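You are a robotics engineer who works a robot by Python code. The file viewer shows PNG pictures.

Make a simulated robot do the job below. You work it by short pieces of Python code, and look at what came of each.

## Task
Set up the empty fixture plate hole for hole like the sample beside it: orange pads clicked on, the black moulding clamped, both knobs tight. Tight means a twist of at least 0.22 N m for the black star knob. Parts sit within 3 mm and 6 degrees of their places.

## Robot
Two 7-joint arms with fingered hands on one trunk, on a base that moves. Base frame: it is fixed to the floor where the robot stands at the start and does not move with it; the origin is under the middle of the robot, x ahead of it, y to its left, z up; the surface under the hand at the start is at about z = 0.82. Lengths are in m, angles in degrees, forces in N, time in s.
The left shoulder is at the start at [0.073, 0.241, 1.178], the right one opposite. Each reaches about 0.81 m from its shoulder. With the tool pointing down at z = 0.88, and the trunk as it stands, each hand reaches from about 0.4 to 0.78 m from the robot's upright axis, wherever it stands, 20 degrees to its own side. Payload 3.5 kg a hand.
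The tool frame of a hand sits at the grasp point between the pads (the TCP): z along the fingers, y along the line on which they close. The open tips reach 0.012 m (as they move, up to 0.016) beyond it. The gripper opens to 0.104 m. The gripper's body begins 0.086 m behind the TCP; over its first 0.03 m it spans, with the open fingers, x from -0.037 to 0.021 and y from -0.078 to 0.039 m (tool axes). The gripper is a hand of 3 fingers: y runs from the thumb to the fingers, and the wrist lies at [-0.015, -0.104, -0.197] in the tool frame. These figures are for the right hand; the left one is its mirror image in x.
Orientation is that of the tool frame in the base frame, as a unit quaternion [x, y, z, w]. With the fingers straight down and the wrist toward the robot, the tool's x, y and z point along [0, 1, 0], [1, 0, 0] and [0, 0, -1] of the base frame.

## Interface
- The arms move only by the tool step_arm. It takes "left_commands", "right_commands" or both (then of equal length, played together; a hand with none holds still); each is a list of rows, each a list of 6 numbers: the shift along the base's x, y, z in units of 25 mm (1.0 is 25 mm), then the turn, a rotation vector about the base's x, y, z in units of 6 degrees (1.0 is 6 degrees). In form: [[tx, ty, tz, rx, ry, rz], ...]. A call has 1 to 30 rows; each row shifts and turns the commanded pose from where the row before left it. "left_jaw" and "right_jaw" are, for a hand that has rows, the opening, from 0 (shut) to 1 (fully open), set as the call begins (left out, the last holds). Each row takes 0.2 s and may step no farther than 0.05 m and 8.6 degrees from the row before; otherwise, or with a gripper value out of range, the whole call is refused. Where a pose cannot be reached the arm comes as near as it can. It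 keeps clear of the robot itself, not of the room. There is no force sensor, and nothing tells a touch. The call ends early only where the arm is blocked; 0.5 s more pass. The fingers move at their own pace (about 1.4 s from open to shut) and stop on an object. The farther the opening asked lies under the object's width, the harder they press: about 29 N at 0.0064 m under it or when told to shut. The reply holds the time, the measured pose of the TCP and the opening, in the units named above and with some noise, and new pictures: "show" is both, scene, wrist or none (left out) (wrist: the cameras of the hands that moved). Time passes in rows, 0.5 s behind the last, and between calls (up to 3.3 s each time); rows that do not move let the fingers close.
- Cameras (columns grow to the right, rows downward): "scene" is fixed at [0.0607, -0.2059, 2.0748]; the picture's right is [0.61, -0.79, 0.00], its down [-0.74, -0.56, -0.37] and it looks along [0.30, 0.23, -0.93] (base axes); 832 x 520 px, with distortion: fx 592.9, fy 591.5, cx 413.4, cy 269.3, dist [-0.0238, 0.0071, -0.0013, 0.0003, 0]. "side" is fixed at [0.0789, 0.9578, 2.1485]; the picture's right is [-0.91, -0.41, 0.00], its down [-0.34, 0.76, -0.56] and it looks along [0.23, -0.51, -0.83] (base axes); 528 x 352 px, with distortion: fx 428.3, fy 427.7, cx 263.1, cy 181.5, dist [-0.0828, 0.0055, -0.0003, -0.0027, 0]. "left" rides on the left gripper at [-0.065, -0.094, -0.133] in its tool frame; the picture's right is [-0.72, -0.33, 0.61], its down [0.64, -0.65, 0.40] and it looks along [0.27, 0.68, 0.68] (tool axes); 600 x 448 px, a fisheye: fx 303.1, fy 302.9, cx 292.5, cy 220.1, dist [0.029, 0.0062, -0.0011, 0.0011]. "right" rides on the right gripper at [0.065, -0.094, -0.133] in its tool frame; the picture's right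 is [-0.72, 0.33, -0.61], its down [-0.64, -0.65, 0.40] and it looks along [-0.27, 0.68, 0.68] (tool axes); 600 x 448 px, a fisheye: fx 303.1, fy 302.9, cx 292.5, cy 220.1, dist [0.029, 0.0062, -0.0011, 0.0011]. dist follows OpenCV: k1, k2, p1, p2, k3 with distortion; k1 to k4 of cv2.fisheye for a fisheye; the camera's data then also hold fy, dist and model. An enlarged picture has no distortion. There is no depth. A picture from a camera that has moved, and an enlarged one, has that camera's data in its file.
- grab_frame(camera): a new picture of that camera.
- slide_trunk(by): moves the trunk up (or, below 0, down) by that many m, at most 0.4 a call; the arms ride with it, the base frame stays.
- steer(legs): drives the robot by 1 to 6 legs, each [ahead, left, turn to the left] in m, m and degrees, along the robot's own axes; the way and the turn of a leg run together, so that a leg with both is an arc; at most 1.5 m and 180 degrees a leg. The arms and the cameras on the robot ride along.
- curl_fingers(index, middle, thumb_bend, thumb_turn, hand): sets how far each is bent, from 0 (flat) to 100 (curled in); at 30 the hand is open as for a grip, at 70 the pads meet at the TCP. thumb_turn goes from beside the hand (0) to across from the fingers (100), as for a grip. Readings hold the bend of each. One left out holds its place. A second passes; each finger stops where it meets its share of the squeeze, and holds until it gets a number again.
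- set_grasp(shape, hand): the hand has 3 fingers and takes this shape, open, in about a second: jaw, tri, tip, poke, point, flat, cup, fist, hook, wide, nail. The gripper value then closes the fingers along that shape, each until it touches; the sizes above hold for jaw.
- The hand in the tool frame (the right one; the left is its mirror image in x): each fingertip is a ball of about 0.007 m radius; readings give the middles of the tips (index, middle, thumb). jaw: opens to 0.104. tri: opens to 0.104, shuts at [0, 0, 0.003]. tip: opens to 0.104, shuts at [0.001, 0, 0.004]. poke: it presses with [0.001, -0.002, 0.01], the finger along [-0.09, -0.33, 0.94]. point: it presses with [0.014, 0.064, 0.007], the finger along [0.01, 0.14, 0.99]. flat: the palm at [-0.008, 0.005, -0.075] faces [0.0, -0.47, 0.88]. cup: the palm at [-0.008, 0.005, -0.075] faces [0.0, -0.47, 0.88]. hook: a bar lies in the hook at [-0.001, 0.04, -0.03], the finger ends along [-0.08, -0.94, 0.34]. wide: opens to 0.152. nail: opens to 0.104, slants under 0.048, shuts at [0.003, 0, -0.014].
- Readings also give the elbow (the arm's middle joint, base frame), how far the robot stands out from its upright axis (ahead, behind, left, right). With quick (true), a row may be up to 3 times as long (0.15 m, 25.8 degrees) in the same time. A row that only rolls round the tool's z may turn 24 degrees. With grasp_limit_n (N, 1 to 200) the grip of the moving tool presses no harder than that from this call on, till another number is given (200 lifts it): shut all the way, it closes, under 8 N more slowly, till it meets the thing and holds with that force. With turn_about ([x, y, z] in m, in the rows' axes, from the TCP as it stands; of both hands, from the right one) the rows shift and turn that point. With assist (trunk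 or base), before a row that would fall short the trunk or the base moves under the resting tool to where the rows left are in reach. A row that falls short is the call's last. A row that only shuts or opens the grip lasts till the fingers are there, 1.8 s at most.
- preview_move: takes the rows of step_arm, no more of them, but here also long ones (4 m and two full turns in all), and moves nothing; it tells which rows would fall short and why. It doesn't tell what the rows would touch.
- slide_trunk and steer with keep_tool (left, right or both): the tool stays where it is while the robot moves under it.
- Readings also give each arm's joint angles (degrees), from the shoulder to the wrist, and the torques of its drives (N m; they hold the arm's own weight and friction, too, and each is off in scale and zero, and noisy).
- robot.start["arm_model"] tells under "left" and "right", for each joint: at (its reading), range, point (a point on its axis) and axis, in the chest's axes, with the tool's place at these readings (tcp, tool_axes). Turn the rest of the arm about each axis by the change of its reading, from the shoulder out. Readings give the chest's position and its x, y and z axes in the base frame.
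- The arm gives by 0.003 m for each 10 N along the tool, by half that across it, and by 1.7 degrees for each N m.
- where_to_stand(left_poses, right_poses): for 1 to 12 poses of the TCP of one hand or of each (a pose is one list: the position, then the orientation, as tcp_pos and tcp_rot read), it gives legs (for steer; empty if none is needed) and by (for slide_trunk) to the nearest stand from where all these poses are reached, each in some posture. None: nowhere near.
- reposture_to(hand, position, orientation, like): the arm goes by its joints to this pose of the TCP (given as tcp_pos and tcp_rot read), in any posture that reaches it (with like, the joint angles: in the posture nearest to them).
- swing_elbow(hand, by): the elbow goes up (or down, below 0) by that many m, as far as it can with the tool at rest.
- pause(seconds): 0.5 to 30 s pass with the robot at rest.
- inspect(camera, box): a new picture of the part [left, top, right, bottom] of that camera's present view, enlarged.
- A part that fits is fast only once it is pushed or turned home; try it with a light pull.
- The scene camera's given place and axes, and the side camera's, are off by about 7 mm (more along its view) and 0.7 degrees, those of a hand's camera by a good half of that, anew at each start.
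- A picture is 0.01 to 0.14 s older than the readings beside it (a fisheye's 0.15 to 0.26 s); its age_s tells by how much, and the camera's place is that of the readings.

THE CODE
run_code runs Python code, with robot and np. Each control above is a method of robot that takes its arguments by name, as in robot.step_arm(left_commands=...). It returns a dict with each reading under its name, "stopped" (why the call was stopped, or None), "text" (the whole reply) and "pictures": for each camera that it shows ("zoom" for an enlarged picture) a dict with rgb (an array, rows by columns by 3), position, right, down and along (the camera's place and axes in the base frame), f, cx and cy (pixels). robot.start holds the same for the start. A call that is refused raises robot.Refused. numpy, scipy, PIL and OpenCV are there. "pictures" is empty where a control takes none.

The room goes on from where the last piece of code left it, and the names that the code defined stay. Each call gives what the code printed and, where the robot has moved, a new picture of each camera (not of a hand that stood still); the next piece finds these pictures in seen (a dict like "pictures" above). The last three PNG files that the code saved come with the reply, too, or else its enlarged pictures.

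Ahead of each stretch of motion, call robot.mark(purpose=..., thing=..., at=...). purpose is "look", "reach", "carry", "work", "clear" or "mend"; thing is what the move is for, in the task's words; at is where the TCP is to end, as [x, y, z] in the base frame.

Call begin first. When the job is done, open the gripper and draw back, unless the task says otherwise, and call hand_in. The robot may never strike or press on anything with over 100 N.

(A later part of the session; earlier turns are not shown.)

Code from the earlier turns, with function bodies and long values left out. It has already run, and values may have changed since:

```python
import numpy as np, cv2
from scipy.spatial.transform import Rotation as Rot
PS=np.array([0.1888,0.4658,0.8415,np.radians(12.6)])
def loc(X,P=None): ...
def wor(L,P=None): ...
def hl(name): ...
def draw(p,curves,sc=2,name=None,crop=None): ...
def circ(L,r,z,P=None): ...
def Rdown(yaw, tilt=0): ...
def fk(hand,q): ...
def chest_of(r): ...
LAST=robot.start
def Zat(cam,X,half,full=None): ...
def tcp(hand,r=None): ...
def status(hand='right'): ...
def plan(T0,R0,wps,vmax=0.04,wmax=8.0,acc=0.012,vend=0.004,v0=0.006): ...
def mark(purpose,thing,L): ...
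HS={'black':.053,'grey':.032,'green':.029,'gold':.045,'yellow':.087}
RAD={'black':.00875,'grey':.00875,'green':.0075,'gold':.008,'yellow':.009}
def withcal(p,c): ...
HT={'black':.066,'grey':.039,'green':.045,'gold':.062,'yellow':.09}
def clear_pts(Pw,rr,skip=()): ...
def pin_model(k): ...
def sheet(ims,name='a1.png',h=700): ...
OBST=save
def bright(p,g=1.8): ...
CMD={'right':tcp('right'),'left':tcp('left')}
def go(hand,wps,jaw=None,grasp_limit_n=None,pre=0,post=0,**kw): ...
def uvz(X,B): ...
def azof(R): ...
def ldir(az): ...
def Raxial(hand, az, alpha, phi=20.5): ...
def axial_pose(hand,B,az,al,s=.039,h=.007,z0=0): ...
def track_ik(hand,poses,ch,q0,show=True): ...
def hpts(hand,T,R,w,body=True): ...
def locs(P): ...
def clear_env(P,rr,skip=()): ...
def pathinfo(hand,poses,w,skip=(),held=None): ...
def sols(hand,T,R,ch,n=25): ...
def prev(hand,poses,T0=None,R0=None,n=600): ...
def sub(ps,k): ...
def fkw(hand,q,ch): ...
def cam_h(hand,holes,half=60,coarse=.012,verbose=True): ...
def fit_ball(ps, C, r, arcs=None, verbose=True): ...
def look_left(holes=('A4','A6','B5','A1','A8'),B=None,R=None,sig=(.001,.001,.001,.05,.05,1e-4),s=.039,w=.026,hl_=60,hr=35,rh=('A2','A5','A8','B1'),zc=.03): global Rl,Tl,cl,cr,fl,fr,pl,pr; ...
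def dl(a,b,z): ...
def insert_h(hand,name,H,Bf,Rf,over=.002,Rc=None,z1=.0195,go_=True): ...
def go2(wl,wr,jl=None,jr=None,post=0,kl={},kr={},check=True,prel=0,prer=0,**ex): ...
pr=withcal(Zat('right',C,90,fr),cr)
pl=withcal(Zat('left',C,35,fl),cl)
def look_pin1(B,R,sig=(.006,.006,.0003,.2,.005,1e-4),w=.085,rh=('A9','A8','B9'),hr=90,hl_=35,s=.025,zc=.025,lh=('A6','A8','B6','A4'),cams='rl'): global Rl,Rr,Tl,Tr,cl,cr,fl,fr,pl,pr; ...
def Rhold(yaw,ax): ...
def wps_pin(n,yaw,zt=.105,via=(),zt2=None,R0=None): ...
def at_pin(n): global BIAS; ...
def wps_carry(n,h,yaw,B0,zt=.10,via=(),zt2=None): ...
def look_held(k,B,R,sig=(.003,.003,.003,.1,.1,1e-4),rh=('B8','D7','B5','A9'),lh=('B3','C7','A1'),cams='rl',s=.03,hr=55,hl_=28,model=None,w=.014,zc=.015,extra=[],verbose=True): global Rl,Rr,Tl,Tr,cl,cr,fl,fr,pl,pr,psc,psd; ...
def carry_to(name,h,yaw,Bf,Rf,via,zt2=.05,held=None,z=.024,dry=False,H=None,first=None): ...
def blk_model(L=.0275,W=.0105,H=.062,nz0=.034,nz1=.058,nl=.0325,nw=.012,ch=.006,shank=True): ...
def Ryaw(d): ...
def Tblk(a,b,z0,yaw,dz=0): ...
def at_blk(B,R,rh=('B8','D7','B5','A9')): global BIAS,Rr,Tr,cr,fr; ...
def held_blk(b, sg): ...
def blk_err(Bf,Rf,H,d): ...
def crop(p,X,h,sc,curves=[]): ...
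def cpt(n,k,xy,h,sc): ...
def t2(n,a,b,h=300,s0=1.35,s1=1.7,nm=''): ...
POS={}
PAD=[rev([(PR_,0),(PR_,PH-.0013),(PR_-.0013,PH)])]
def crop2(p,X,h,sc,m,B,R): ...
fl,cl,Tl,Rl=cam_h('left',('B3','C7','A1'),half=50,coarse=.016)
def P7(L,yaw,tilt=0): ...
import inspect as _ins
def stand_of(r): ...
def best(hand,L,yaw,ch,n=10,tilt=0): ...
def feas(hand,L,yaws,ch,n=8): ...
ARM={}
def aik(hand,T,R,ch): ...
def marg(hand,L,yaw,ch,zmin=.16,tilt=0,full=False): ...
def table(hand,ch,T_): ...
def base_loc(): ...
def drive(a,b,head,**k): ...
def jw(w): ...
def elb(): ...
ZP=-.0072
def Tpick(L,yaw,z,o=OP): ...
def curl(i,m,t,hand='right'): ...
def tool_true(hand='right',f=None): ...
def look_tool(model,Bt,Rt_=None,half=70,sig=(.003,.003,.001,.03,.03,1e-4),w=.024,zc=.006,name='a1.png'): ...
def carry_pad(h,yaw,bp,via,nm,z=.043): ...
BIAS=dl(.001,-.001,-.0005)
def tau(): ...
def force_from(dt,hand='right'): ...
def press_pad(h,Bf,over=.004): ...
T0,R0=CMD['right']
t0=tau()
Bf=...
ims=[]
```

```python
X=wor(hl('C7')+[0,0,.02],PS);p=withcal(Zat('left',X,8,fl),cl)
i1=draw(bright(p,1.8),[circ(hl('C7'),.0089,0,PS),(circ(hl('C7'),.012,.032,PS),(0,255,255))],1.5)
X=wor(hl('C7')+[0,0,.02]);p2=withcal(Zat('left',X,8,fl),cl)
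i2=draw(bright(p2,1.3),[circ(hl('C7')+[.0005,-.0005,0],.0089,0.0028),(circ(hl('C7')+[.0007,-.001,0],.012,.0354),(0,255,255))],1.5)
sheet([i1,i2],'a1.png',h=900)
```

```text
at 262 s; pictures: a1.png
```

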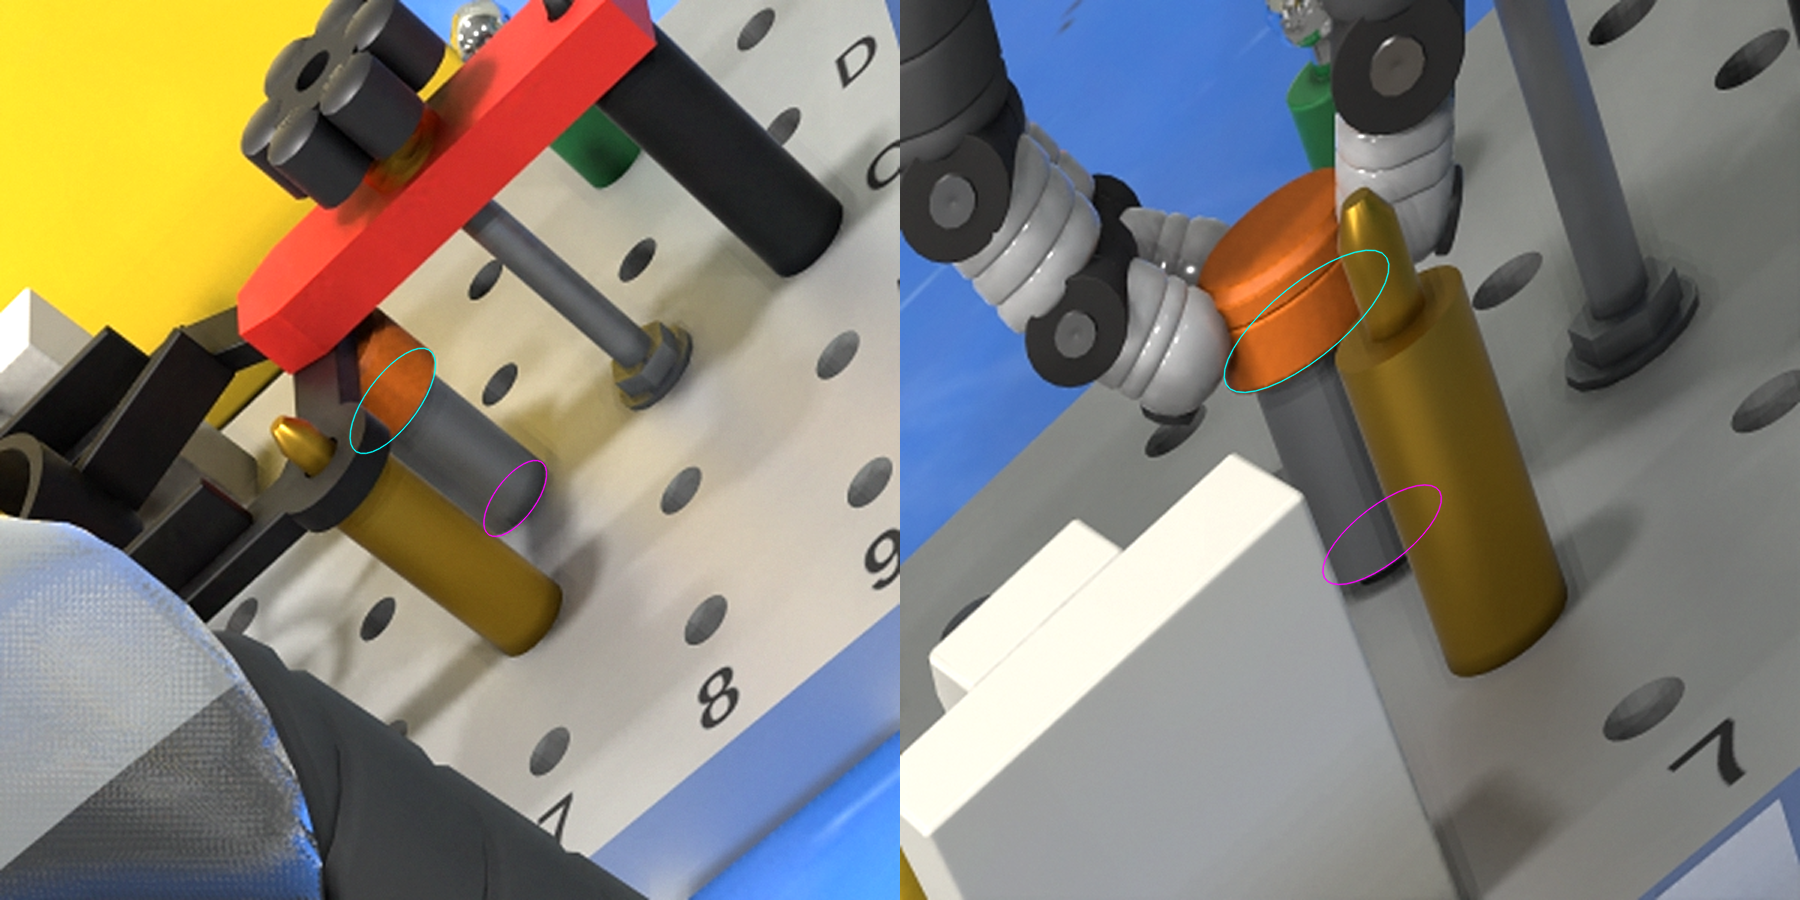

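```python
def sim_arm(hand,poses,q0,ch,w=0.0,sub_=3,T0=None):
    q=np.array(q0,float);out=[];cp,cR=ch;rg=ARM[hand]['rg'];mid=rg.mean(1);half=(rg[:,1]-rg[:,0])/2
    for T,R in poses:
        Tc=cR.T@(T-cp);Rc=cR.T@R.as_matrix()
        for k in range(8):
            t,Rr_,pts,axs=fk(hand,q);e=np.r_[Tc-t,0.3*Rot.from_matrix(Rc@Rr_.T).as_rotvec()];J=np.r_[np.cross(axs,t-pts).T,0.3*axs.T]
            Ji=J.T@np.linalg.inv(J@J.T+1e-5*np.eye(6));u=(q-mid)/half
            dq=Ji@e*(.4 if k<4 else 1)+(np.eye(7)-Ji@J)@(-u**5*w if k<5 else 0*u);q=q+np.degrees(dq)
        t,Rr_,pts,axs=fk(hand,q);out.append((q.copy(),loc(pts[3]@cR.T+cp),np.minimum(q-rg[:,0],rg[:,1]-q).min()))
    return out
ch=chest_of(LAST)
Ta=wor([.2711,-.0084,-.006]);Tt=wor([-.0064,-.084,.0577])
ps=plan(Ta,Rdown(70),[(Ta+[0,0,.03],Rdown(70),.02,.015),(wor([.17,-.055,.085]),Rdown(60),.05),(Tt+[0,0,.035],Rdown(52),.025),(Tt,Rdown(52),0,.015)])
for w in(0,.01,.03):
    o=sim_arm('right',ps,[57.2,40.5,-46.6,73.0,50.3,-56.4,11.4],ch,w);print(w,o[-1][0].round(1),o[-1][1])
Ta=wor([.0772,.0186,.051]);Tt=wor([.2711,-.0084,-.006])
ps=plan(Ta,Rdown(90),[(Ta+[0,0,.05],Rdown(90),.02),(wor([.2,0,.1]),Rdown(78),.05),(Tt+[0,0,.035],Rdown(70),.025),(Tt,Rdown(70),0,.015)])
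for w in(0,.01,.03):
    o=sim_arm('right',ps,[59.6,34.5,-52.7,99.2,47.7,-71.1,20.1],ch,w);print(w,o[-1][0].round(1),o[-1][1])
```

```text
0 [  51.7   29.9  -60.4  130.6   19.1 -110.2   74.3] [ 0.1303 -0.3525  0.149 ]
0.01 [  53.2   30.6  -61.9  130.6   20.2 -109.7   75.9] [ 0.1346 -0.3512  0.1546]
0.03 [  56.2   31.8  -65.   130.6   22.4 -108.6   78.9] [ 0.1425 -0.3484  0.166 ]
0 [ 57.1  40.6 -46.5  73.   50.6 -56.3  11. ] [ 0.1735 -0.3811  0.1934]
0.01 [ 57.4  40.8 -47.1  73.   50.9 -56.1  11.3] [ 0.1741 -0.3812  0.1945]
0.03 [ 57.9  41.1 -48.2  73.   51.4 -55.6  11.7] [ 0.1754 -0.3816  0.1965]
at 262 s; pictures: none, as the robot has not moved
```

```python
def arminfo(ps,q0=None,ch=None,hand='right',w=.002):
    o=sim_arm(hand,ps,LAST[hand+'_joint angles'] if q0 is None else q0,chest_of(LAST) if ch is None else ch,w)
    print('elbow z',[int(x[1][2]*1000) for x in o]);print('margin',[int(x[2]) for x in o],'qend',o[-1][0].round(0),'elbow',(o[-1][1]*1000).round());return o[-1][0]
T0,R0=CMD['right']
for yw in(-20,0,15):
    Tg=Tpick([.4313,-.6226],yw,ZP);Rg=Rdown(yw)
    w2=[(T0+[0,0,.05],R0,.02),(wor([.13,-.10,.12]),Rdown(45),.06),(wor([.36,-.30,.12]),Rdown(20),.15),(Tg+[0,0,.06],Rg,.04),(Tg,Rg,0,.015)]
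    ps=plan(T0,R0,w2,vmax=.048);print(yw,len(ps));q=arminfo(ps)
    for y2 in(15,105):
        Rt=Rdown(y2);Tt=wor(hl('B4')+[0,0,.056])
        w3=[(Tg+[0,0,.05],Rg,.04),(wor([.33,-.28,.13]),Rdown(yw+(y2-yw)*.4),.15),(Tt+[0,0,.07],Rt,.025),(Tt,Rt,0,.015)]
        ps=plan(Tg,Rg,w3,vmax=.048);print(' back',y2,len(ps));arminfo(ps,q)
```

```text
-20 23
elbow z [149, 157, 169, 180, 192, 205, 220, 243, 274, 322, 377, 413, 434, 448, 456, 460, 460, 457, 450, 435, 424, 413, 406]
margin [4, 1, 0, 3, 7, 11, 15, 15, 17, 19, 22, 24, 26, 29, 28, 27, 26, 26, 28, 30, 33, 35, 36] qend [ 38. 110. -90.  89.  48. -24. 109.] elbow [ 152. -639.  406.]
 back 15 25
elbow z [414, 432, 447, 451, 451, 445, 432, 409, 372, 317, 270, 242, 224, 213, 206, 203, 204, 208, 215, 223, 221, 213, 207, 200, 196]
margin [35, 31, 28, 27, 28, 29, 26, 24, 23, 18, 6, -1, -7, -12, -15, -17, -18, -17, -15, -13, -10, -8, -6, -5, -3] qend [  69.    1.  -69.   85.   20. -119.  104.] elbow [  34. -216.  197.]
 back 105 25
elbow z [414, 432, 449, 456, 460, 462, 461, 455, 444, 426, 394, 323, 260, 231, 211, 199, 191, 188, 189, 193, 189, 182, 175, 169, 165]
margin [35, 31, 28, 26, 26, 26, 27, 24, 22, 20, 19, 17, 16, 15, 16, 18, 21, 25, 27, 29, 32, 34, 36, 37, 39] qend [ 59.  21. -54. 100.  45. -76.  14.] elbow [ 111. -299.  166.]
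0 23
elbow z [149, 157, 169, 180, 192, 205, 220, 243, 274, 323, 380, 417, 439, 453, 461, 465, 465, 463, 455, 437, 421, 407, 398]
margin [4, 0, 0, 3, 7, 11, 15, 15, 17, 19, 22, 24, 27, 29, 27, 25, 24, 25, 26, 30, 32, 34, 35] qend [  51.  112. -101.   85.   48.   -9.   86.] elbow [ 138. -658.  399.]
 back 15 25
elbow z [409, 432, 449, 452, 452, 448, 438, 421, 393, 351, 302, 264, 239, 223, 214, 209, 208, 211, 218, 226, 224, 216, 209, 203, 199]
margin [33, 30, 27, 26, 26, 27, 26, 24, 21, 20, 18, 8, 0, -6, -10, -14, -15, -15, -14, -12, -9, -8, -6, -4, -3] qend [  69.    1.  -70.   85.   21. -119.  105.] elbow [  35. -215.  199.]
 back 105 25
elbow z [409, 432, 452, 460, 467, 472, 476, 477, 473, 464, 449, 430, 435, 453, 467, 476, 482, 486, 489, 489, 476, 463, 450, 436, 426]
margin [33, 30, 27, 25, 24, 24, 24, 25, 25, 23, 21, 19, 18, 17, 17, 14, 6, 0, -8, -15, -18, -18, -18, -17, -17] qend [-60. 164.  45. 100.  65. -20.  61.] elbow [ 116. -245.  426.]
15 23
elbow z [149, 157, 169, 180, 192, 205, 220, 243, 275, 324, 382, 419, 442, 456, 465, 471, 475, 474, 462, 443, 430, 418, 410]
margin [4, 0, 0, 3, 7, 11, 15, 15, 17, 19, 22, 24, 27, 29, 26, 24, 23, 24, 27, 31, 33, 35, 37] qend [ 25. 110. -92.  80.  70.  13.  64.] elbow [ 161. -626.  410.]
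 back 15 25
elbow z [420, 439, 462, 463, 455, 448, 439, 424, 401, 367, 323, 282, 253, 234, 222, 215, 214, 216, 222, 229, 227, 219, 213, 206, 202]
margin [35, 31, 27, 25, 25, 26, 28, 24, 21, 19, 17, 16, 6, -1, -6, -11, -13, -14, -13, -12, -9, -7, -6, -4, -3] qend [  70.    1.  -71.   85.   22. -118.  106.] elbow [  37. -214.  203.]
 back 105 25
elbow z [420, 439, 461, 474, 484, 493, 501, 509, 515, 518, 517, 514, 509, 506, 505, 507, 509, 512, 517, 528, 516, 488, 470, 452, 441]
margin [35, 31, 27, 24, 22, 21, 19, 18, 17, 16, 16, 16, 16, 15, 11, 6, 0, -7, -16, -28, -31, -25, -23, -21, -20] qend [-57. 168.  40. 100.  62. -16.  68.] elbow [ 101. -239.  442.]
at 262 s; pictures: none, as the robot has not moved
```

```python
OBST['grey2']=[('cyl',0,-.08,.012,.045)]
T0,R0=CMD['right'];Td=T0-[0,0,.007]
yw=-20;Tg=Tpick([.4313,-.6226],yw,ZP);Rg=Rdown(yw)
w1=[(Td+[0,0,.03],R0,.015),(Td+dl(.02,0,.058),R0,0)];k1=dict(vend=.02)
w2=[(wor([.13,-.10,.115]),Rdown(45),.06),(wor([.36,-.30,.11]),Rdown(20),.15),(Tg+[0,0,.06],Rg,.04),(Tg,Rg,0,.015)];k2=dict(v0=.02,vmax=.048)
p1_=plan(Td,R0,w1,**k1);p2_=plan(*p1_[-1],w2,**k2);pathinfo('right',[(Td,R0)]+p1_,.036);pathinfo('right',p2_,.036)
Rt=Rdown(105);Tt=wor(hl('B4')+[0,0,.056]);w3=[(Tg+[0,0,.05],Rg,.04),(wor([.33,-.28,.13]),Rdown(30),.15),(Tt+[0,0,.07],Rt,.025),(Tt,Rt,0,.015)];p3_=plan(Tg,Rg,w3,vmax=.048)
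prev('right',(p1_+p2_)[1::2]+p3_[1::2]+p3_[-1:])
if prev('right',p1_+p2_):
    mark('work','orange pad',loc(Td));go('right',[(Td,R0,0,.004)],post=1,v0=.004,vend=.003)
    mark('clear','orange pad',loc(w1[-1][0]));go('right',w1,jaw=jw(.036),pre=2,**k1)
    mark('reach','orange pad',loc(Tg));go('right',w2,jaw=jw(.040),post=2,**k2);status('right');print(elb())
    B3=POS['pad3'][0];T,R=tcp('right');bp,Bf,Rf=look_tool(PAD,R.inv().apply(B3-T),sig=(.003,.003,.001,1e-4,1e-4,1e-4),w=.04)
```

```text
parts [2, 2, 11, 9, 12] grey2
env [30, 38, 53, 73, 88] plate:36
parts [21, 52, 57, 81, 115, 155, 197, 230, 254, 280, 308, 337, 367, 399, 434, 463, 474, 471, 468, 466] studC8
env [91, 96, 100, 105, 118, 121, 120, 117, 114, 109, 103, 96, 88, 79, 71, 62, 43, 26, 11, 1] table:36
every row is in reach
every row is in reach
right loc [ 429.7 -619.5   -5.8] yaw -19.8 lean [-0.01  0.26] w 0.0402 bend [55.0, 55.0, 54.0, 100.0] 
   q [42.3, 110.3, -92.3, 88.6, 48.2, -24.8, 106.2] tau [0.17, 12.83, 1.48, -1.66, -0.09, -0.12, -0.19] 
   tips [[5.5, 27.1, 3.7], [-10.7, 26.5, 3.8], [-1.5, -28.2, 3.3]] t 270.2
[ 148. -643.  402.]
fit [(98, 1.0, -0.0)]
in tool [-0.8  1.7 12.7] lean [-0.  0.] at [ 430.2 -620.   -19.8]
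at 270 s; pictures: scene, right, side, a1.png
```

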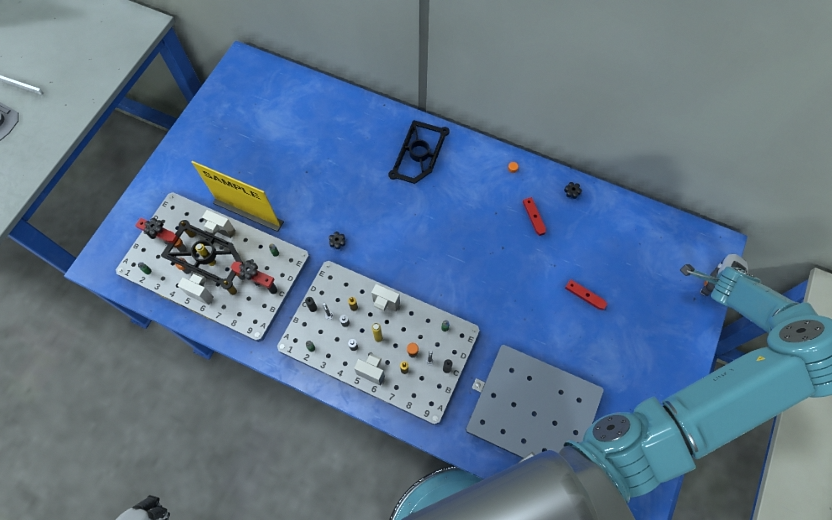

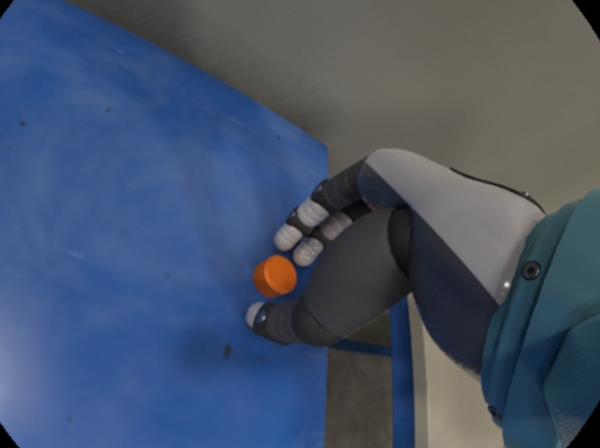

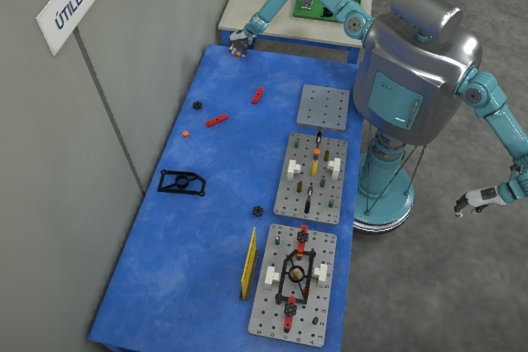

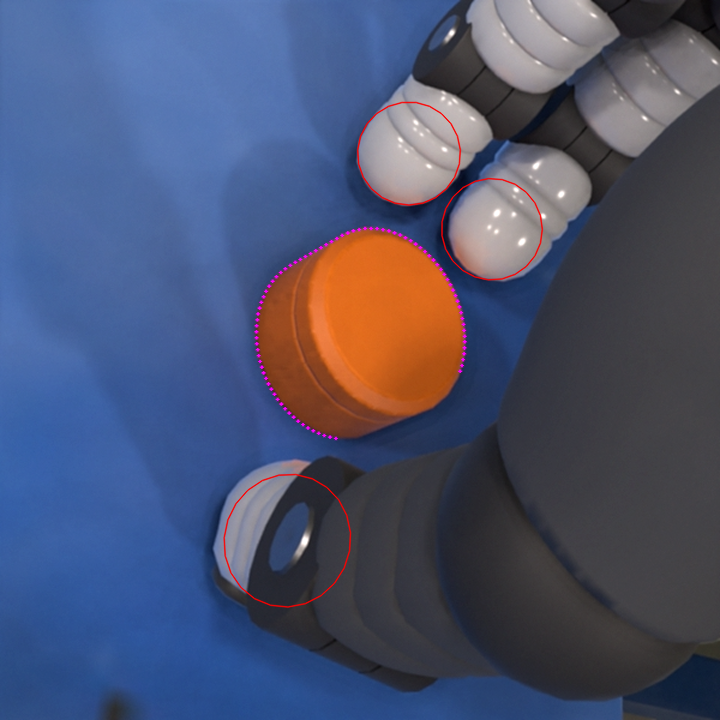

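```python
mark('reach','orange pad',loc(CMD['right'][0]));curl(62,63.5,72)
bp,Bf,Rf=look_tool(PAD,np.array([-.0025,.005,.0127]),sig=(.003,.003,.0003,.02,.02,1e-4))
for h,nm in(('B4','grey1'),('C3','grey3')):
    o=[]
    for y in range(-10,170,5):
        R=Rdown(y);T=wor(hl(h)+[0,0,.042])-R.apply([-.0027,.005,0]);c=clear_pts(*hpts('right',T,R,.036),(nm,));o.append('%d:%d'%(y,c[0]*1000))
    print(h,' '.join(o))
```

```text
right loc [ 430.2 -620.5   -5.3] yaw -19.8 lean [0.15 0.21] w 0.017 bend [60.0, 61.0, 70.0, 100.0] 
   q [42.3, 110.4, -92.2, 88.7, 48.2, -24.9, 106.1] tau [-0.41, 12.23, 1.44, -1.41, -0.02, -0.22, -0.3] 
   tips [[5.9, 20.1, 5.6], [-11.0, 18.5, 5.4], [0.1, -11.6, 4.0]] t 271.6
fit [(63, 0.88, 0.0)]
in tool [-0.4  4.1 12.7] lean [-0.3  0.3] at [ 433.3 -620.4  -18.8]
B4 -10:2 -5:6 0:9 5:12 10:16 15:13 20:10 25:7 30:3 35:0 40:-2 45:-4 50:-7 55:-6 60:-3 65:0 70:0 75:0 80:-1 85:-2 90:-1 95:0 100:3 105:6 110:8 115:5 120:2 125:0 130:-1 135:-3 140:-3 145:-2 150:-1 155:1 160:4 165:7
C3 -10:-4 -5:-2 0:-3 5:-6 10:-9 15:-9 20:-9 25:-6 30:-3 35:-1 40:1 45:2 50:0 55:-3 60:-6 65:-9 70:-10 75:-10 80:-8 85:-5 90:-3 95:-6 100:-9 105:-9 110:-9 115:-6 120:-3 125:0 130:3 135:6 140:9 145:8 150:5 155:2 160:0 165:-3
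at 272 s; pictures: scene, right, side, a1.png
```

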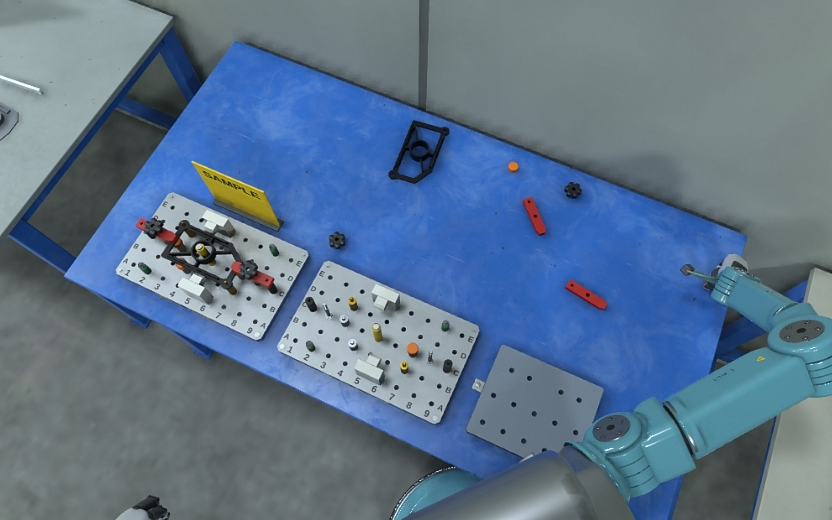

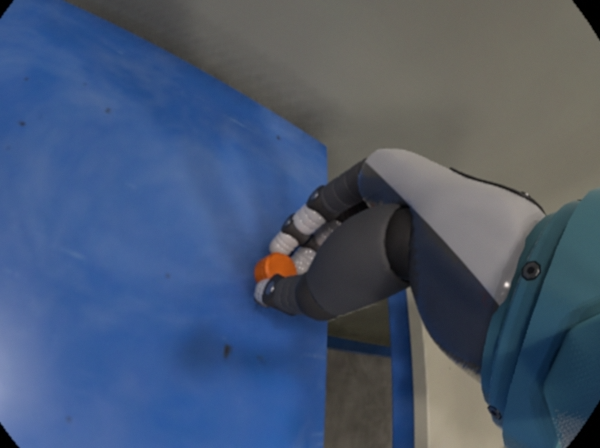

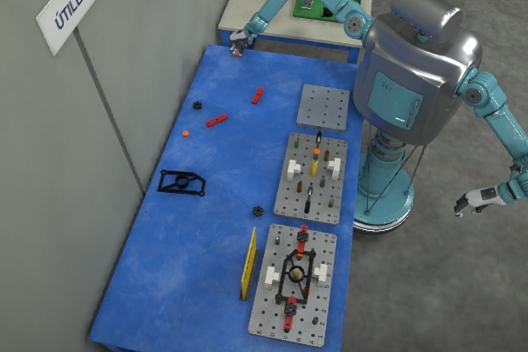

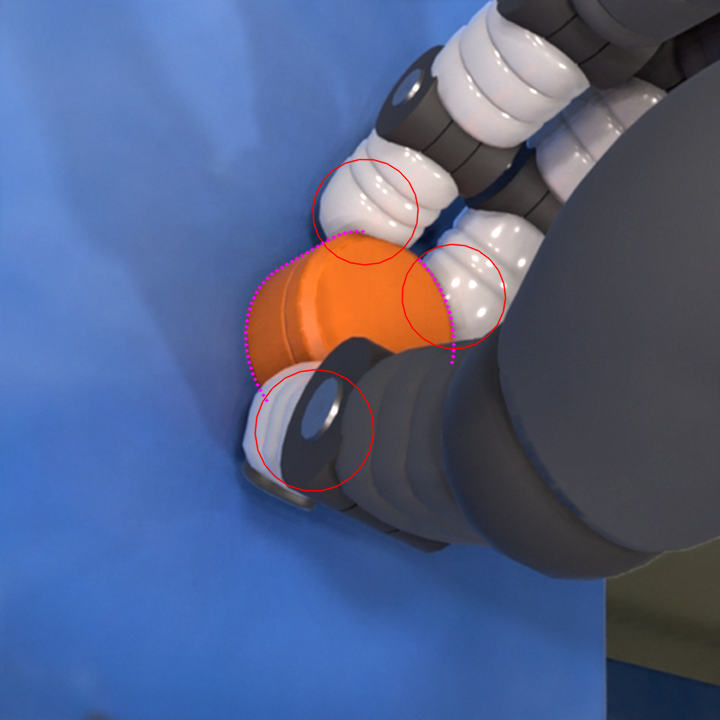

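```python
bp=np.array([-.0012,.0043,.013])
T0,R0=CMD['right'];Rt=Rdown(142);Tt=wor(hl('C3')+[0,0,.043])-Rt.apply(bp)-BIAS
for via in ([(wor([.42,-.40,.10]),Rdown(15),.12),(wor([.22,-.03,.135]),Rdown(85),.12)],[(wor([.42,-.35,.10]),Rdown(10),.12),(wor([.2,.0,.135]),Rdown(75),.12)]):
    wps=[(T0+[0,0,.03],R0,.02,.015)]+via+[(Tt+[0,0,.075],Rt,.025),(Tt,Rt,0,.02)]
    ps=plan(T0,R0,wps,vmax=.046,wmax=8.4);print(len(ps));arminfo(ps);pathinfo('right',ps,.02,skip=('grey3',),held=(np.array([bp-[0,0,.006]]),np.array([.013])));prev('right',sub(ps,2) if len(ps)>30 else ps)
```

```text
27
elbow z [410, 422, 429, 434, 437, 436, 432, 424, 410, 389, 356, 312, 274, 251, 238, 232, 229, 229, 228, 229, 232, 237, 241, 233, 224, 216, 212]
margin [35, 32, 31, 31, 31, 31, 33, 36, 35, 33, 33, 33, 35, 38, 40, 39, 38, 37, 36, 36, 34, 33, 32, 34, 36, 37, 37] qend [ 70.  14. -52.  65.  78. -76. -46.] elbow [ 101. -252.  212.]
parts [468, 468, 449, 423, 399, 375, 352, 328, 306, 284, 264, 242, 212, 188, 168, 140, 111, 86, 67, 60, 59, 58, 42, 21, 11, 8, 8] studC2
env [13, 30, 43, 57, 72, 86, 97, 107, 114, 118, 122, 126, 130, 134, 137, 140, 141, 129, 123, 121, 121, 120, 117, 94, 74, 54, 44] table:36
held [5, 22, 35, 49, 64, 78, 89, 99, 106, 110, 114, 118, 122, 126, 129, 132, 110, 85, 64, 52, 51, 51, 44, 26, 22, 22, 20] table:0
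every row is in reach
29
elbow z [410, 422, 427, 428, 426, 419, 408, 393, 374, 351, 325, 300, 277, 259, 248, 242, 239, 238, 238, 238, 238, 239, 242, 245, 249, 239, 230, 222, 218]
margin [35, 32, 32, 32, 33, 35, 38, 38, 37, 36, 34, 34, 34, 36, 38, 37, 38, 39, 40, 40, 39, 39, 37, 36, 34, 36, 38, 38, 38] qend [ 71.  15. -55.  65.  80. -74. -46.] elbow [ 105. -252.  218.]
parts [468, 467, 448, 421, 393, 368, 344, 321, 297, 275, 253, 235, 217, 190, 170, 150, 122, 100, 80, 66, 60, 59, 59, 52, 41, 21, 11, 8, 8] studC2
env [13, 30, 41, 52, 65, 77, 89, 99, 107, 114, 118, 122, 126, 130, 134, 137, 140, 135, 126, 123, 121, 121, 120, 120, 117, 94, 74, 54, 44] table:36
held [5, 22, 33, 44, 57, 69, 81, 91, 99, 106, 110, 114, 118, 122, 126, 129, 119, 96, 77, 61, 52, 51, 53, 51, 43, 26, 22, 22, 20] table:0
every row is in reach
at 272 s; pictures: scene, side
```

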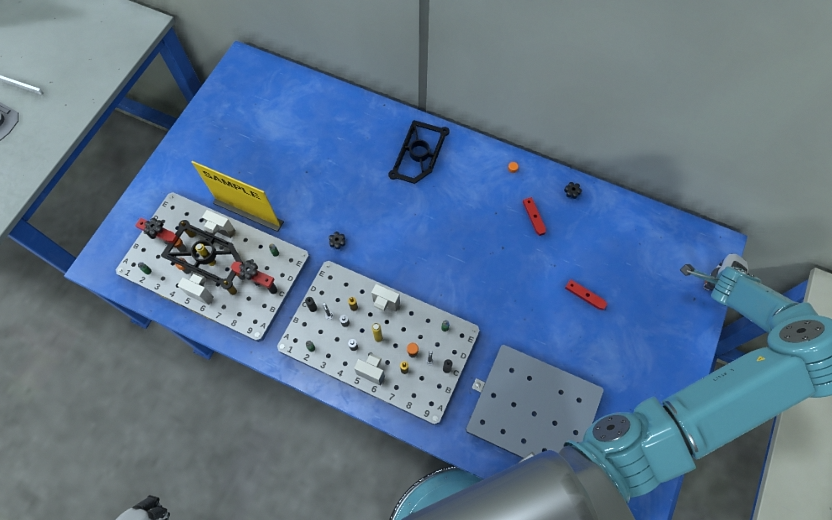

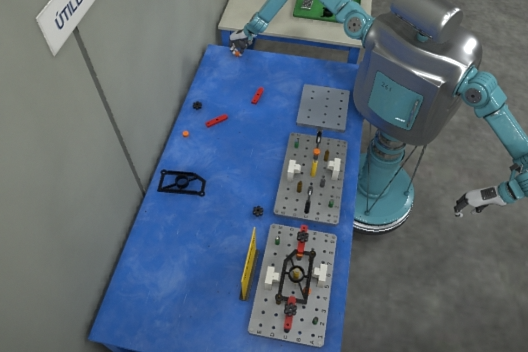

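```python
via=[(wor([.42,-.40,.10]),Rdown(15),.12),(wor([.22,-.03,.135]),Rdown(85),.12)]
wps=[(T0+[0,0,.03],R0,.02,.015)]+via+[(Tt+[0,0,.075],Rt,.025),(Tt,Rt,0,.02)]
mark('carry','orange pad',loc(Tt));go('right',wps,post=2,vmax=.046,wmax=8.4);status('right');print(elb())
def look_pad(h,z,rh,sz=.002,**k): return look_held('p',wor(hl(h)+[0,0,z]),Rot.identity(),sig=(.002,.002,sz,.04,.04,1e-4),model=PAD,w=.018,s=.006,zc=.003,hr=60,hl_=15,rh=rh,lh=('B3','D4','A8'),cams='rlsc',**k)
Bf,Rf=look_pad('C3',.043,('C4','B3','B5','A3'))
```

```text
right loc [ 1.7 78.  56.3] yaw 141.7 lean [0.03 0.25] w 0.0176 bend [61.0, 62.0, 70.0, 100.0] 
   q [68.9, 13.8, -49.8, 65.6, 75.7, -77.0, -45.8] tau [14.84, -1.13, 2.6, 3.42, 0.65, 0.25, -0.09] 
   tips [[5.9, 18.7, 4.6], [-9.8, 18.6, 4.6], [-1.1, -12.8, 4.2]] t 277.5
[  98. -252.  208.]
right holes 9 rms mm 0.030 dcal [-0.33 -1.   -0.4 ] [ 0.09 -0.04  0.02]
left holes 18 rms mm 0.035 dcal [ 0.82 -0.69  0.63] [-0.28  0.08  0.08]
fit [(31, 0.85, -0.04), (70, 0.72, -0.03), (21, 0.67, 0.16), (22, 0.91, 0.05)]
base [-0.6 80.6 41.7] lean [1.3 0.3] axis at tips [-1.5  3.9  3.8] base in tool [-1.3  4.1 14.3] true-cmd [ 0.1 -0.3 -0.5]
at 278 s; pictures: scene, right, side, a1.png
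```

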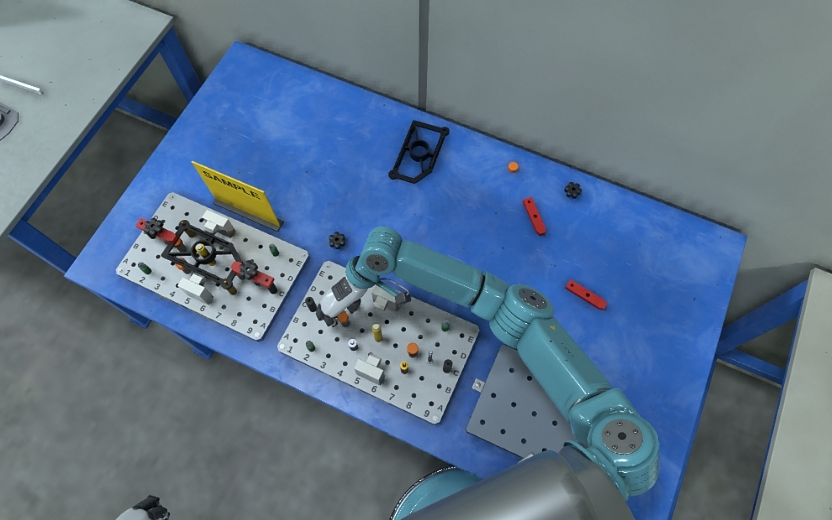

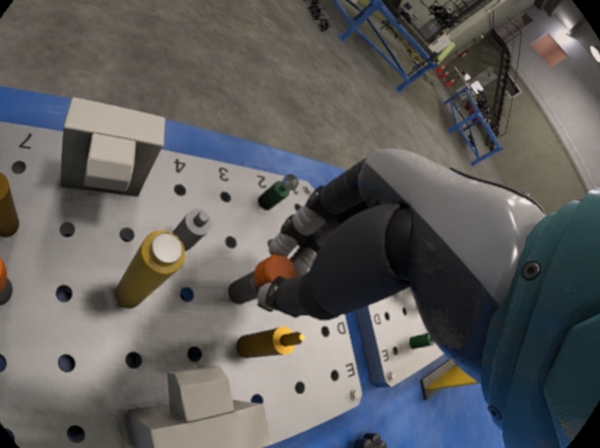

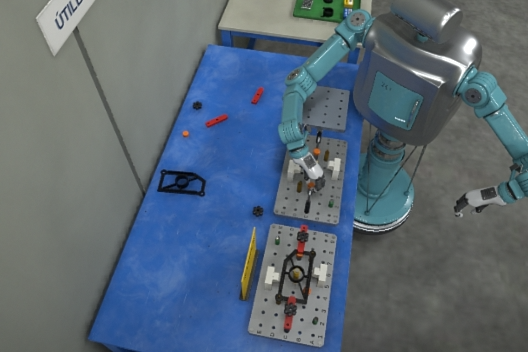

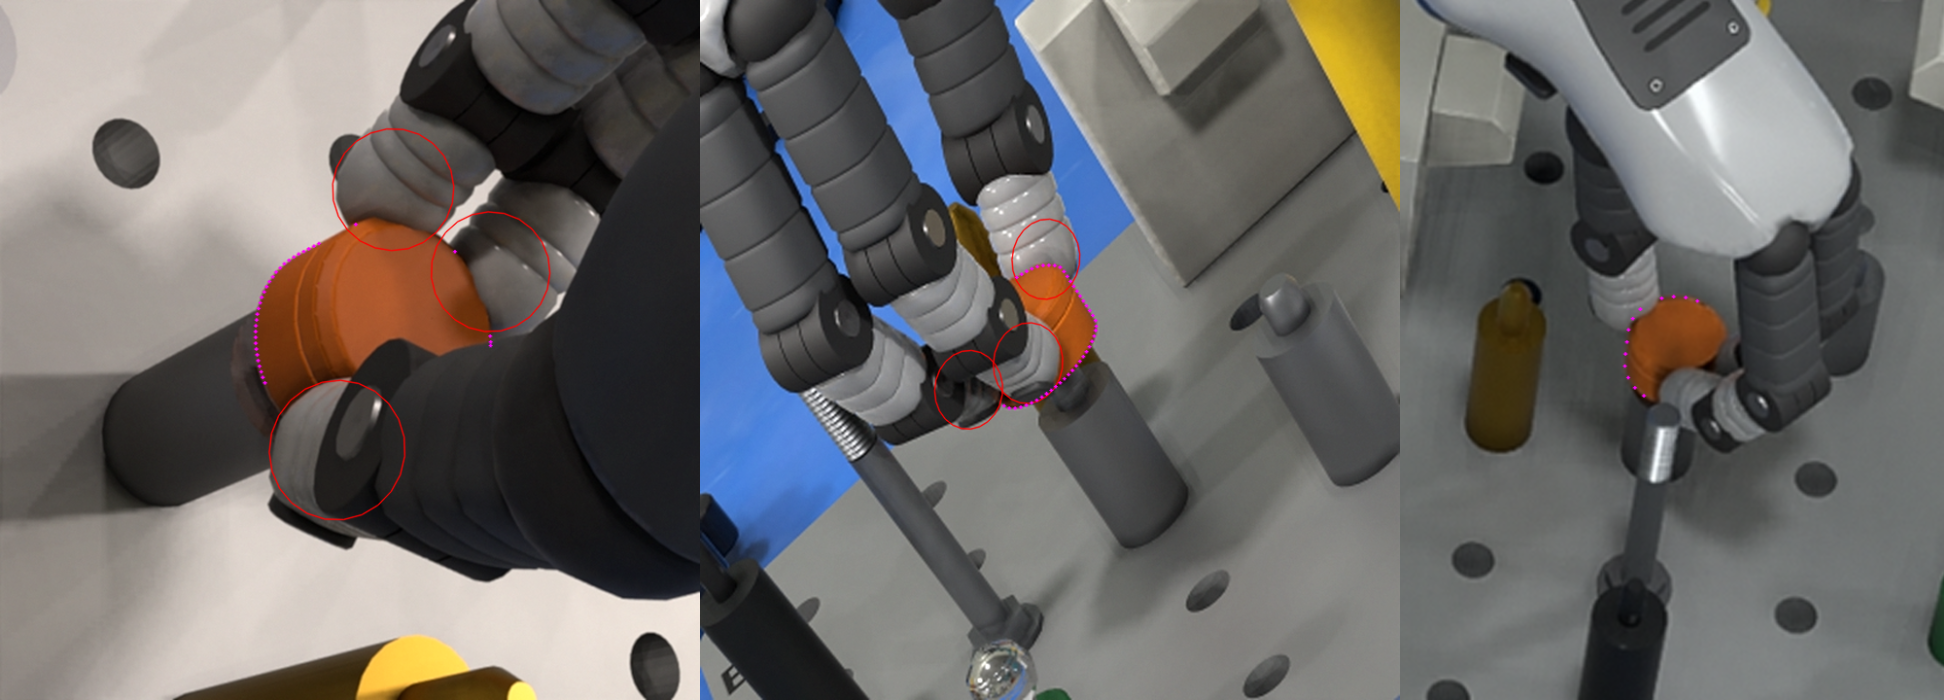

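```python
press_pad('C3',Bf,over=.008)
Bf,Rf=look_pad('C3',.0326,('C4','B3','B5','A3'),extra=[circ(hl('C3'),.0089,0)])
```

```text
every row is in reach
right loc [ 1.9 76.2 44.5] yaw 141.7 lean [0.06 0.51] w 0.0179 bend [61.0, 62.0, 69.0, 100.0] 
   q [67.7, 13.8, -49.8, 65.2, 75.4, -75.8, -47.0] tau [9.63, -0.23, 0.48, 2.04, -0.12, -0.49, -0.18] 
   tips [[6.2, 18.9, 3.5], [-10.4, 17.6, 3.9], [-2.7, -11.7, 4.1]] t 279.7
force (array([-0.1768, -1.5154, -8.5769]), np.float64(-9.264945246424734)) cmd [ 2.2466 76.7877 38.7958]
right holes 7 rms mm 0.013 dcal [-1.03 -0.11  0.35] [ 0.03 -0.08 -0.01]
left holes 18 rms mm 0.053 dcal [ 0.72 -0.38  0.67] [-0.28  0.1   0.06]
fit [(50, 0.96, -0.04), (52, 0.83, -0.04), (22, 0.45, 0.25), (19, 1.0, 0.02)]
base [ 0.  80.1 32.5] lean [-1.1 -0.5] axis at tips [-1.4  4.   3.8] base in tool [-1.5  3.9 12.3] true-cmd [-0.1 -0.4  6. ]
at 280 s; pictures: scene, right, side, a1.png
```

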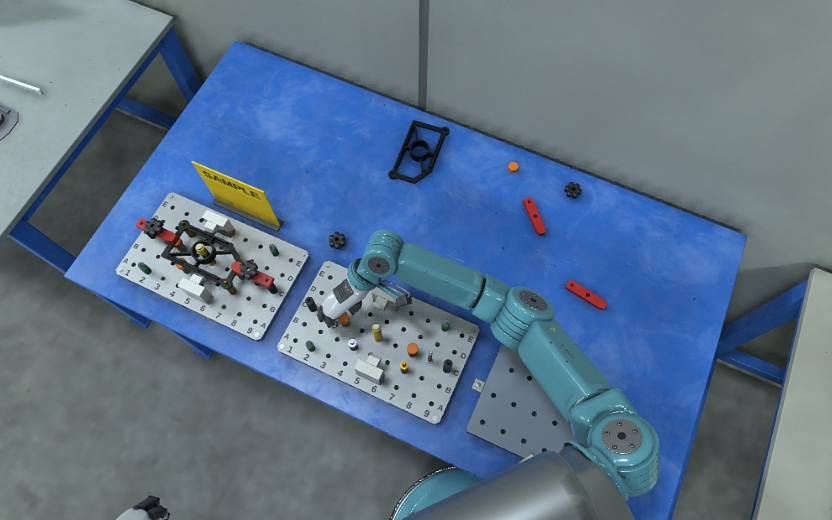

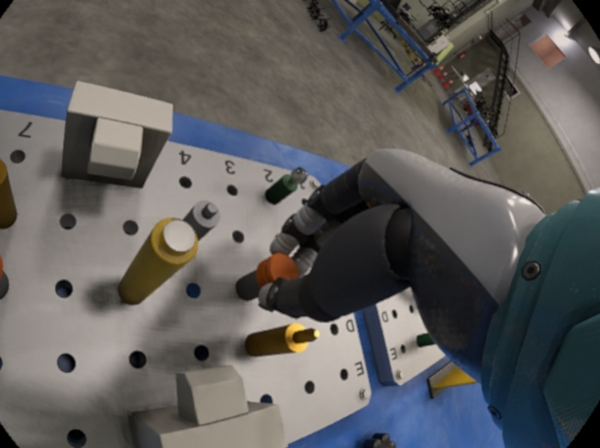

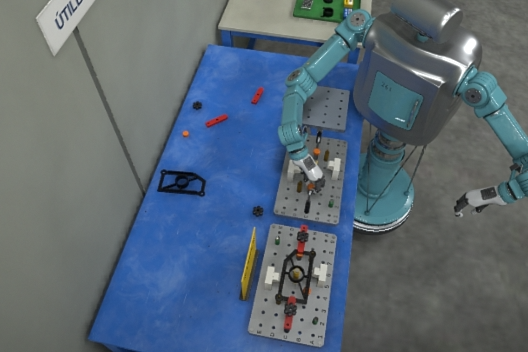

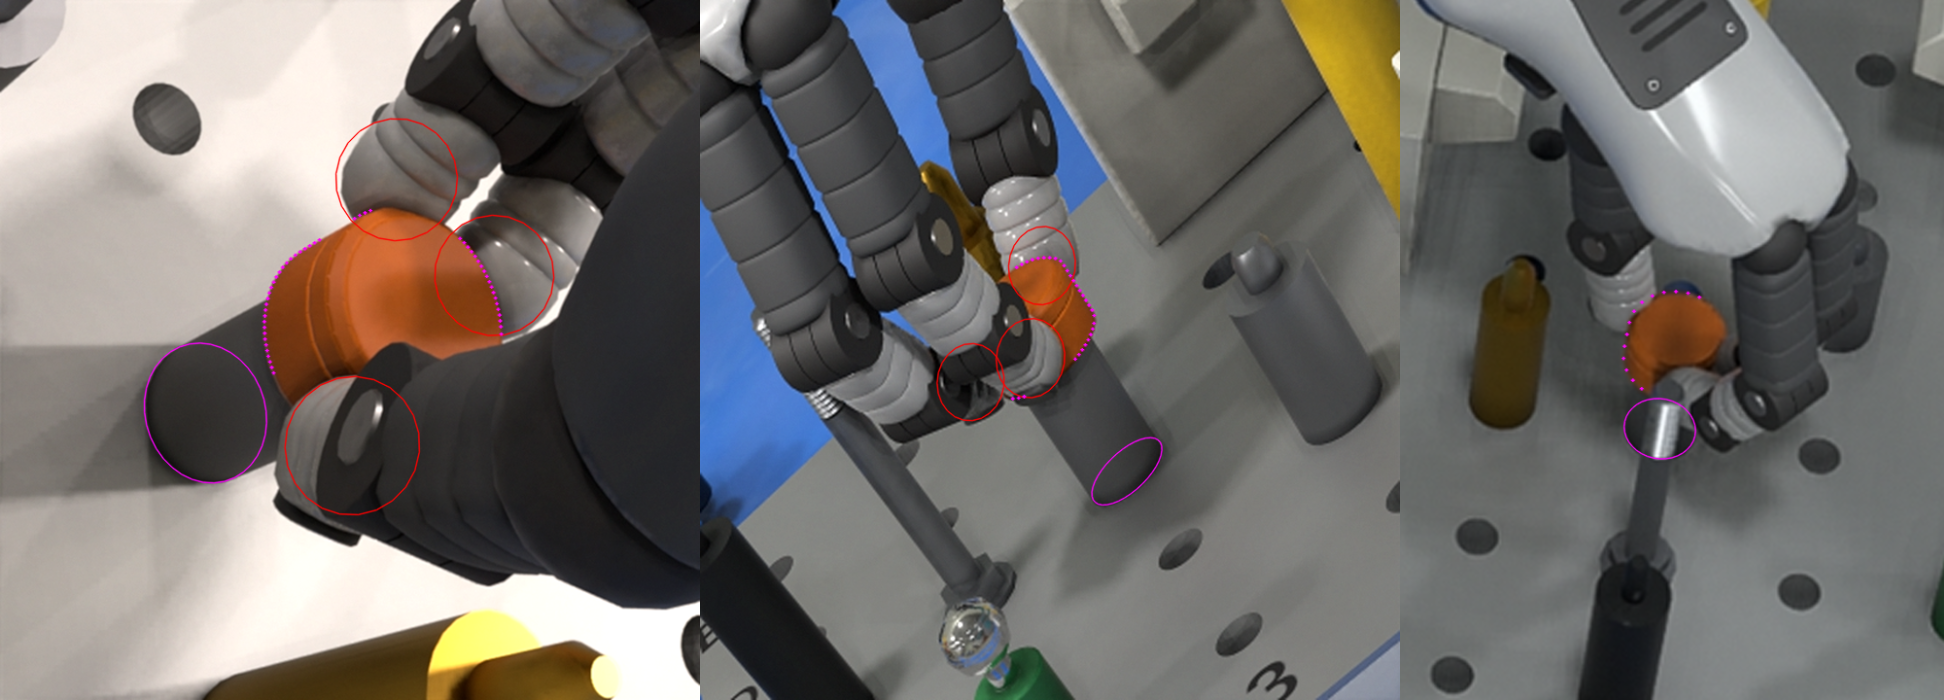

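```python
def pull(dz,thing='orange pad'):
    T0,R0=CMD['right'];mark('work',thing,loc(T0)+[0,0,dz]);go('right',[(T0+[0,0,dz],R0,0,.005)],post=2,v0=.004,vend=.002);status('right')
pull(.0115)
Bf,Rf=look_pad('C3',.0355,('C4','B3','B5','A3'),extra=[circ(hl('C3'),.0089,0)])
```

```text
right loc [ 2.2 75.2 51.2] yaw 141.8 lean [0.07 0.15] w 0.018 bend [60.0, 60.0, 69.0, 100.0] 
   q [68.8, 14.5, -51.1, 65.6, 76.7, -75.8, -46.1] tau [15.27, -1.74, 2.7, 3.07, 0.82, 0.23, -0.13] 
   tips [[6.1, 20.2, 3.7], [-11.4, 17.8, 4.0], [-2.7, -11.7, 4.1]] t 280.8
right holes 7 rms mm 0.036 dcal [ 0.16  1.12 -0.17] [ 0.12 -0.09 -0.09]
left holes 18 rms mm 0.037 dcal [ 0.72 -0.69  0.6 ] [-0.28  0.08  0.08]
fit [(28, 0.97, 0.02), (64, 0.71, -0.02), (21, 0.62, 0.16), (22, 1.0, 0.01)]
base [ 0.1 79.8 36.3] lean [0.2 0.5] axis at tips [-1.9  4.7  3.8] base in tool [-1.8  4.7 13.8] true-cmd [ 0.4 -1.4 -0.1]
at 281 s; pictures: scene, right, side, a1.png
```

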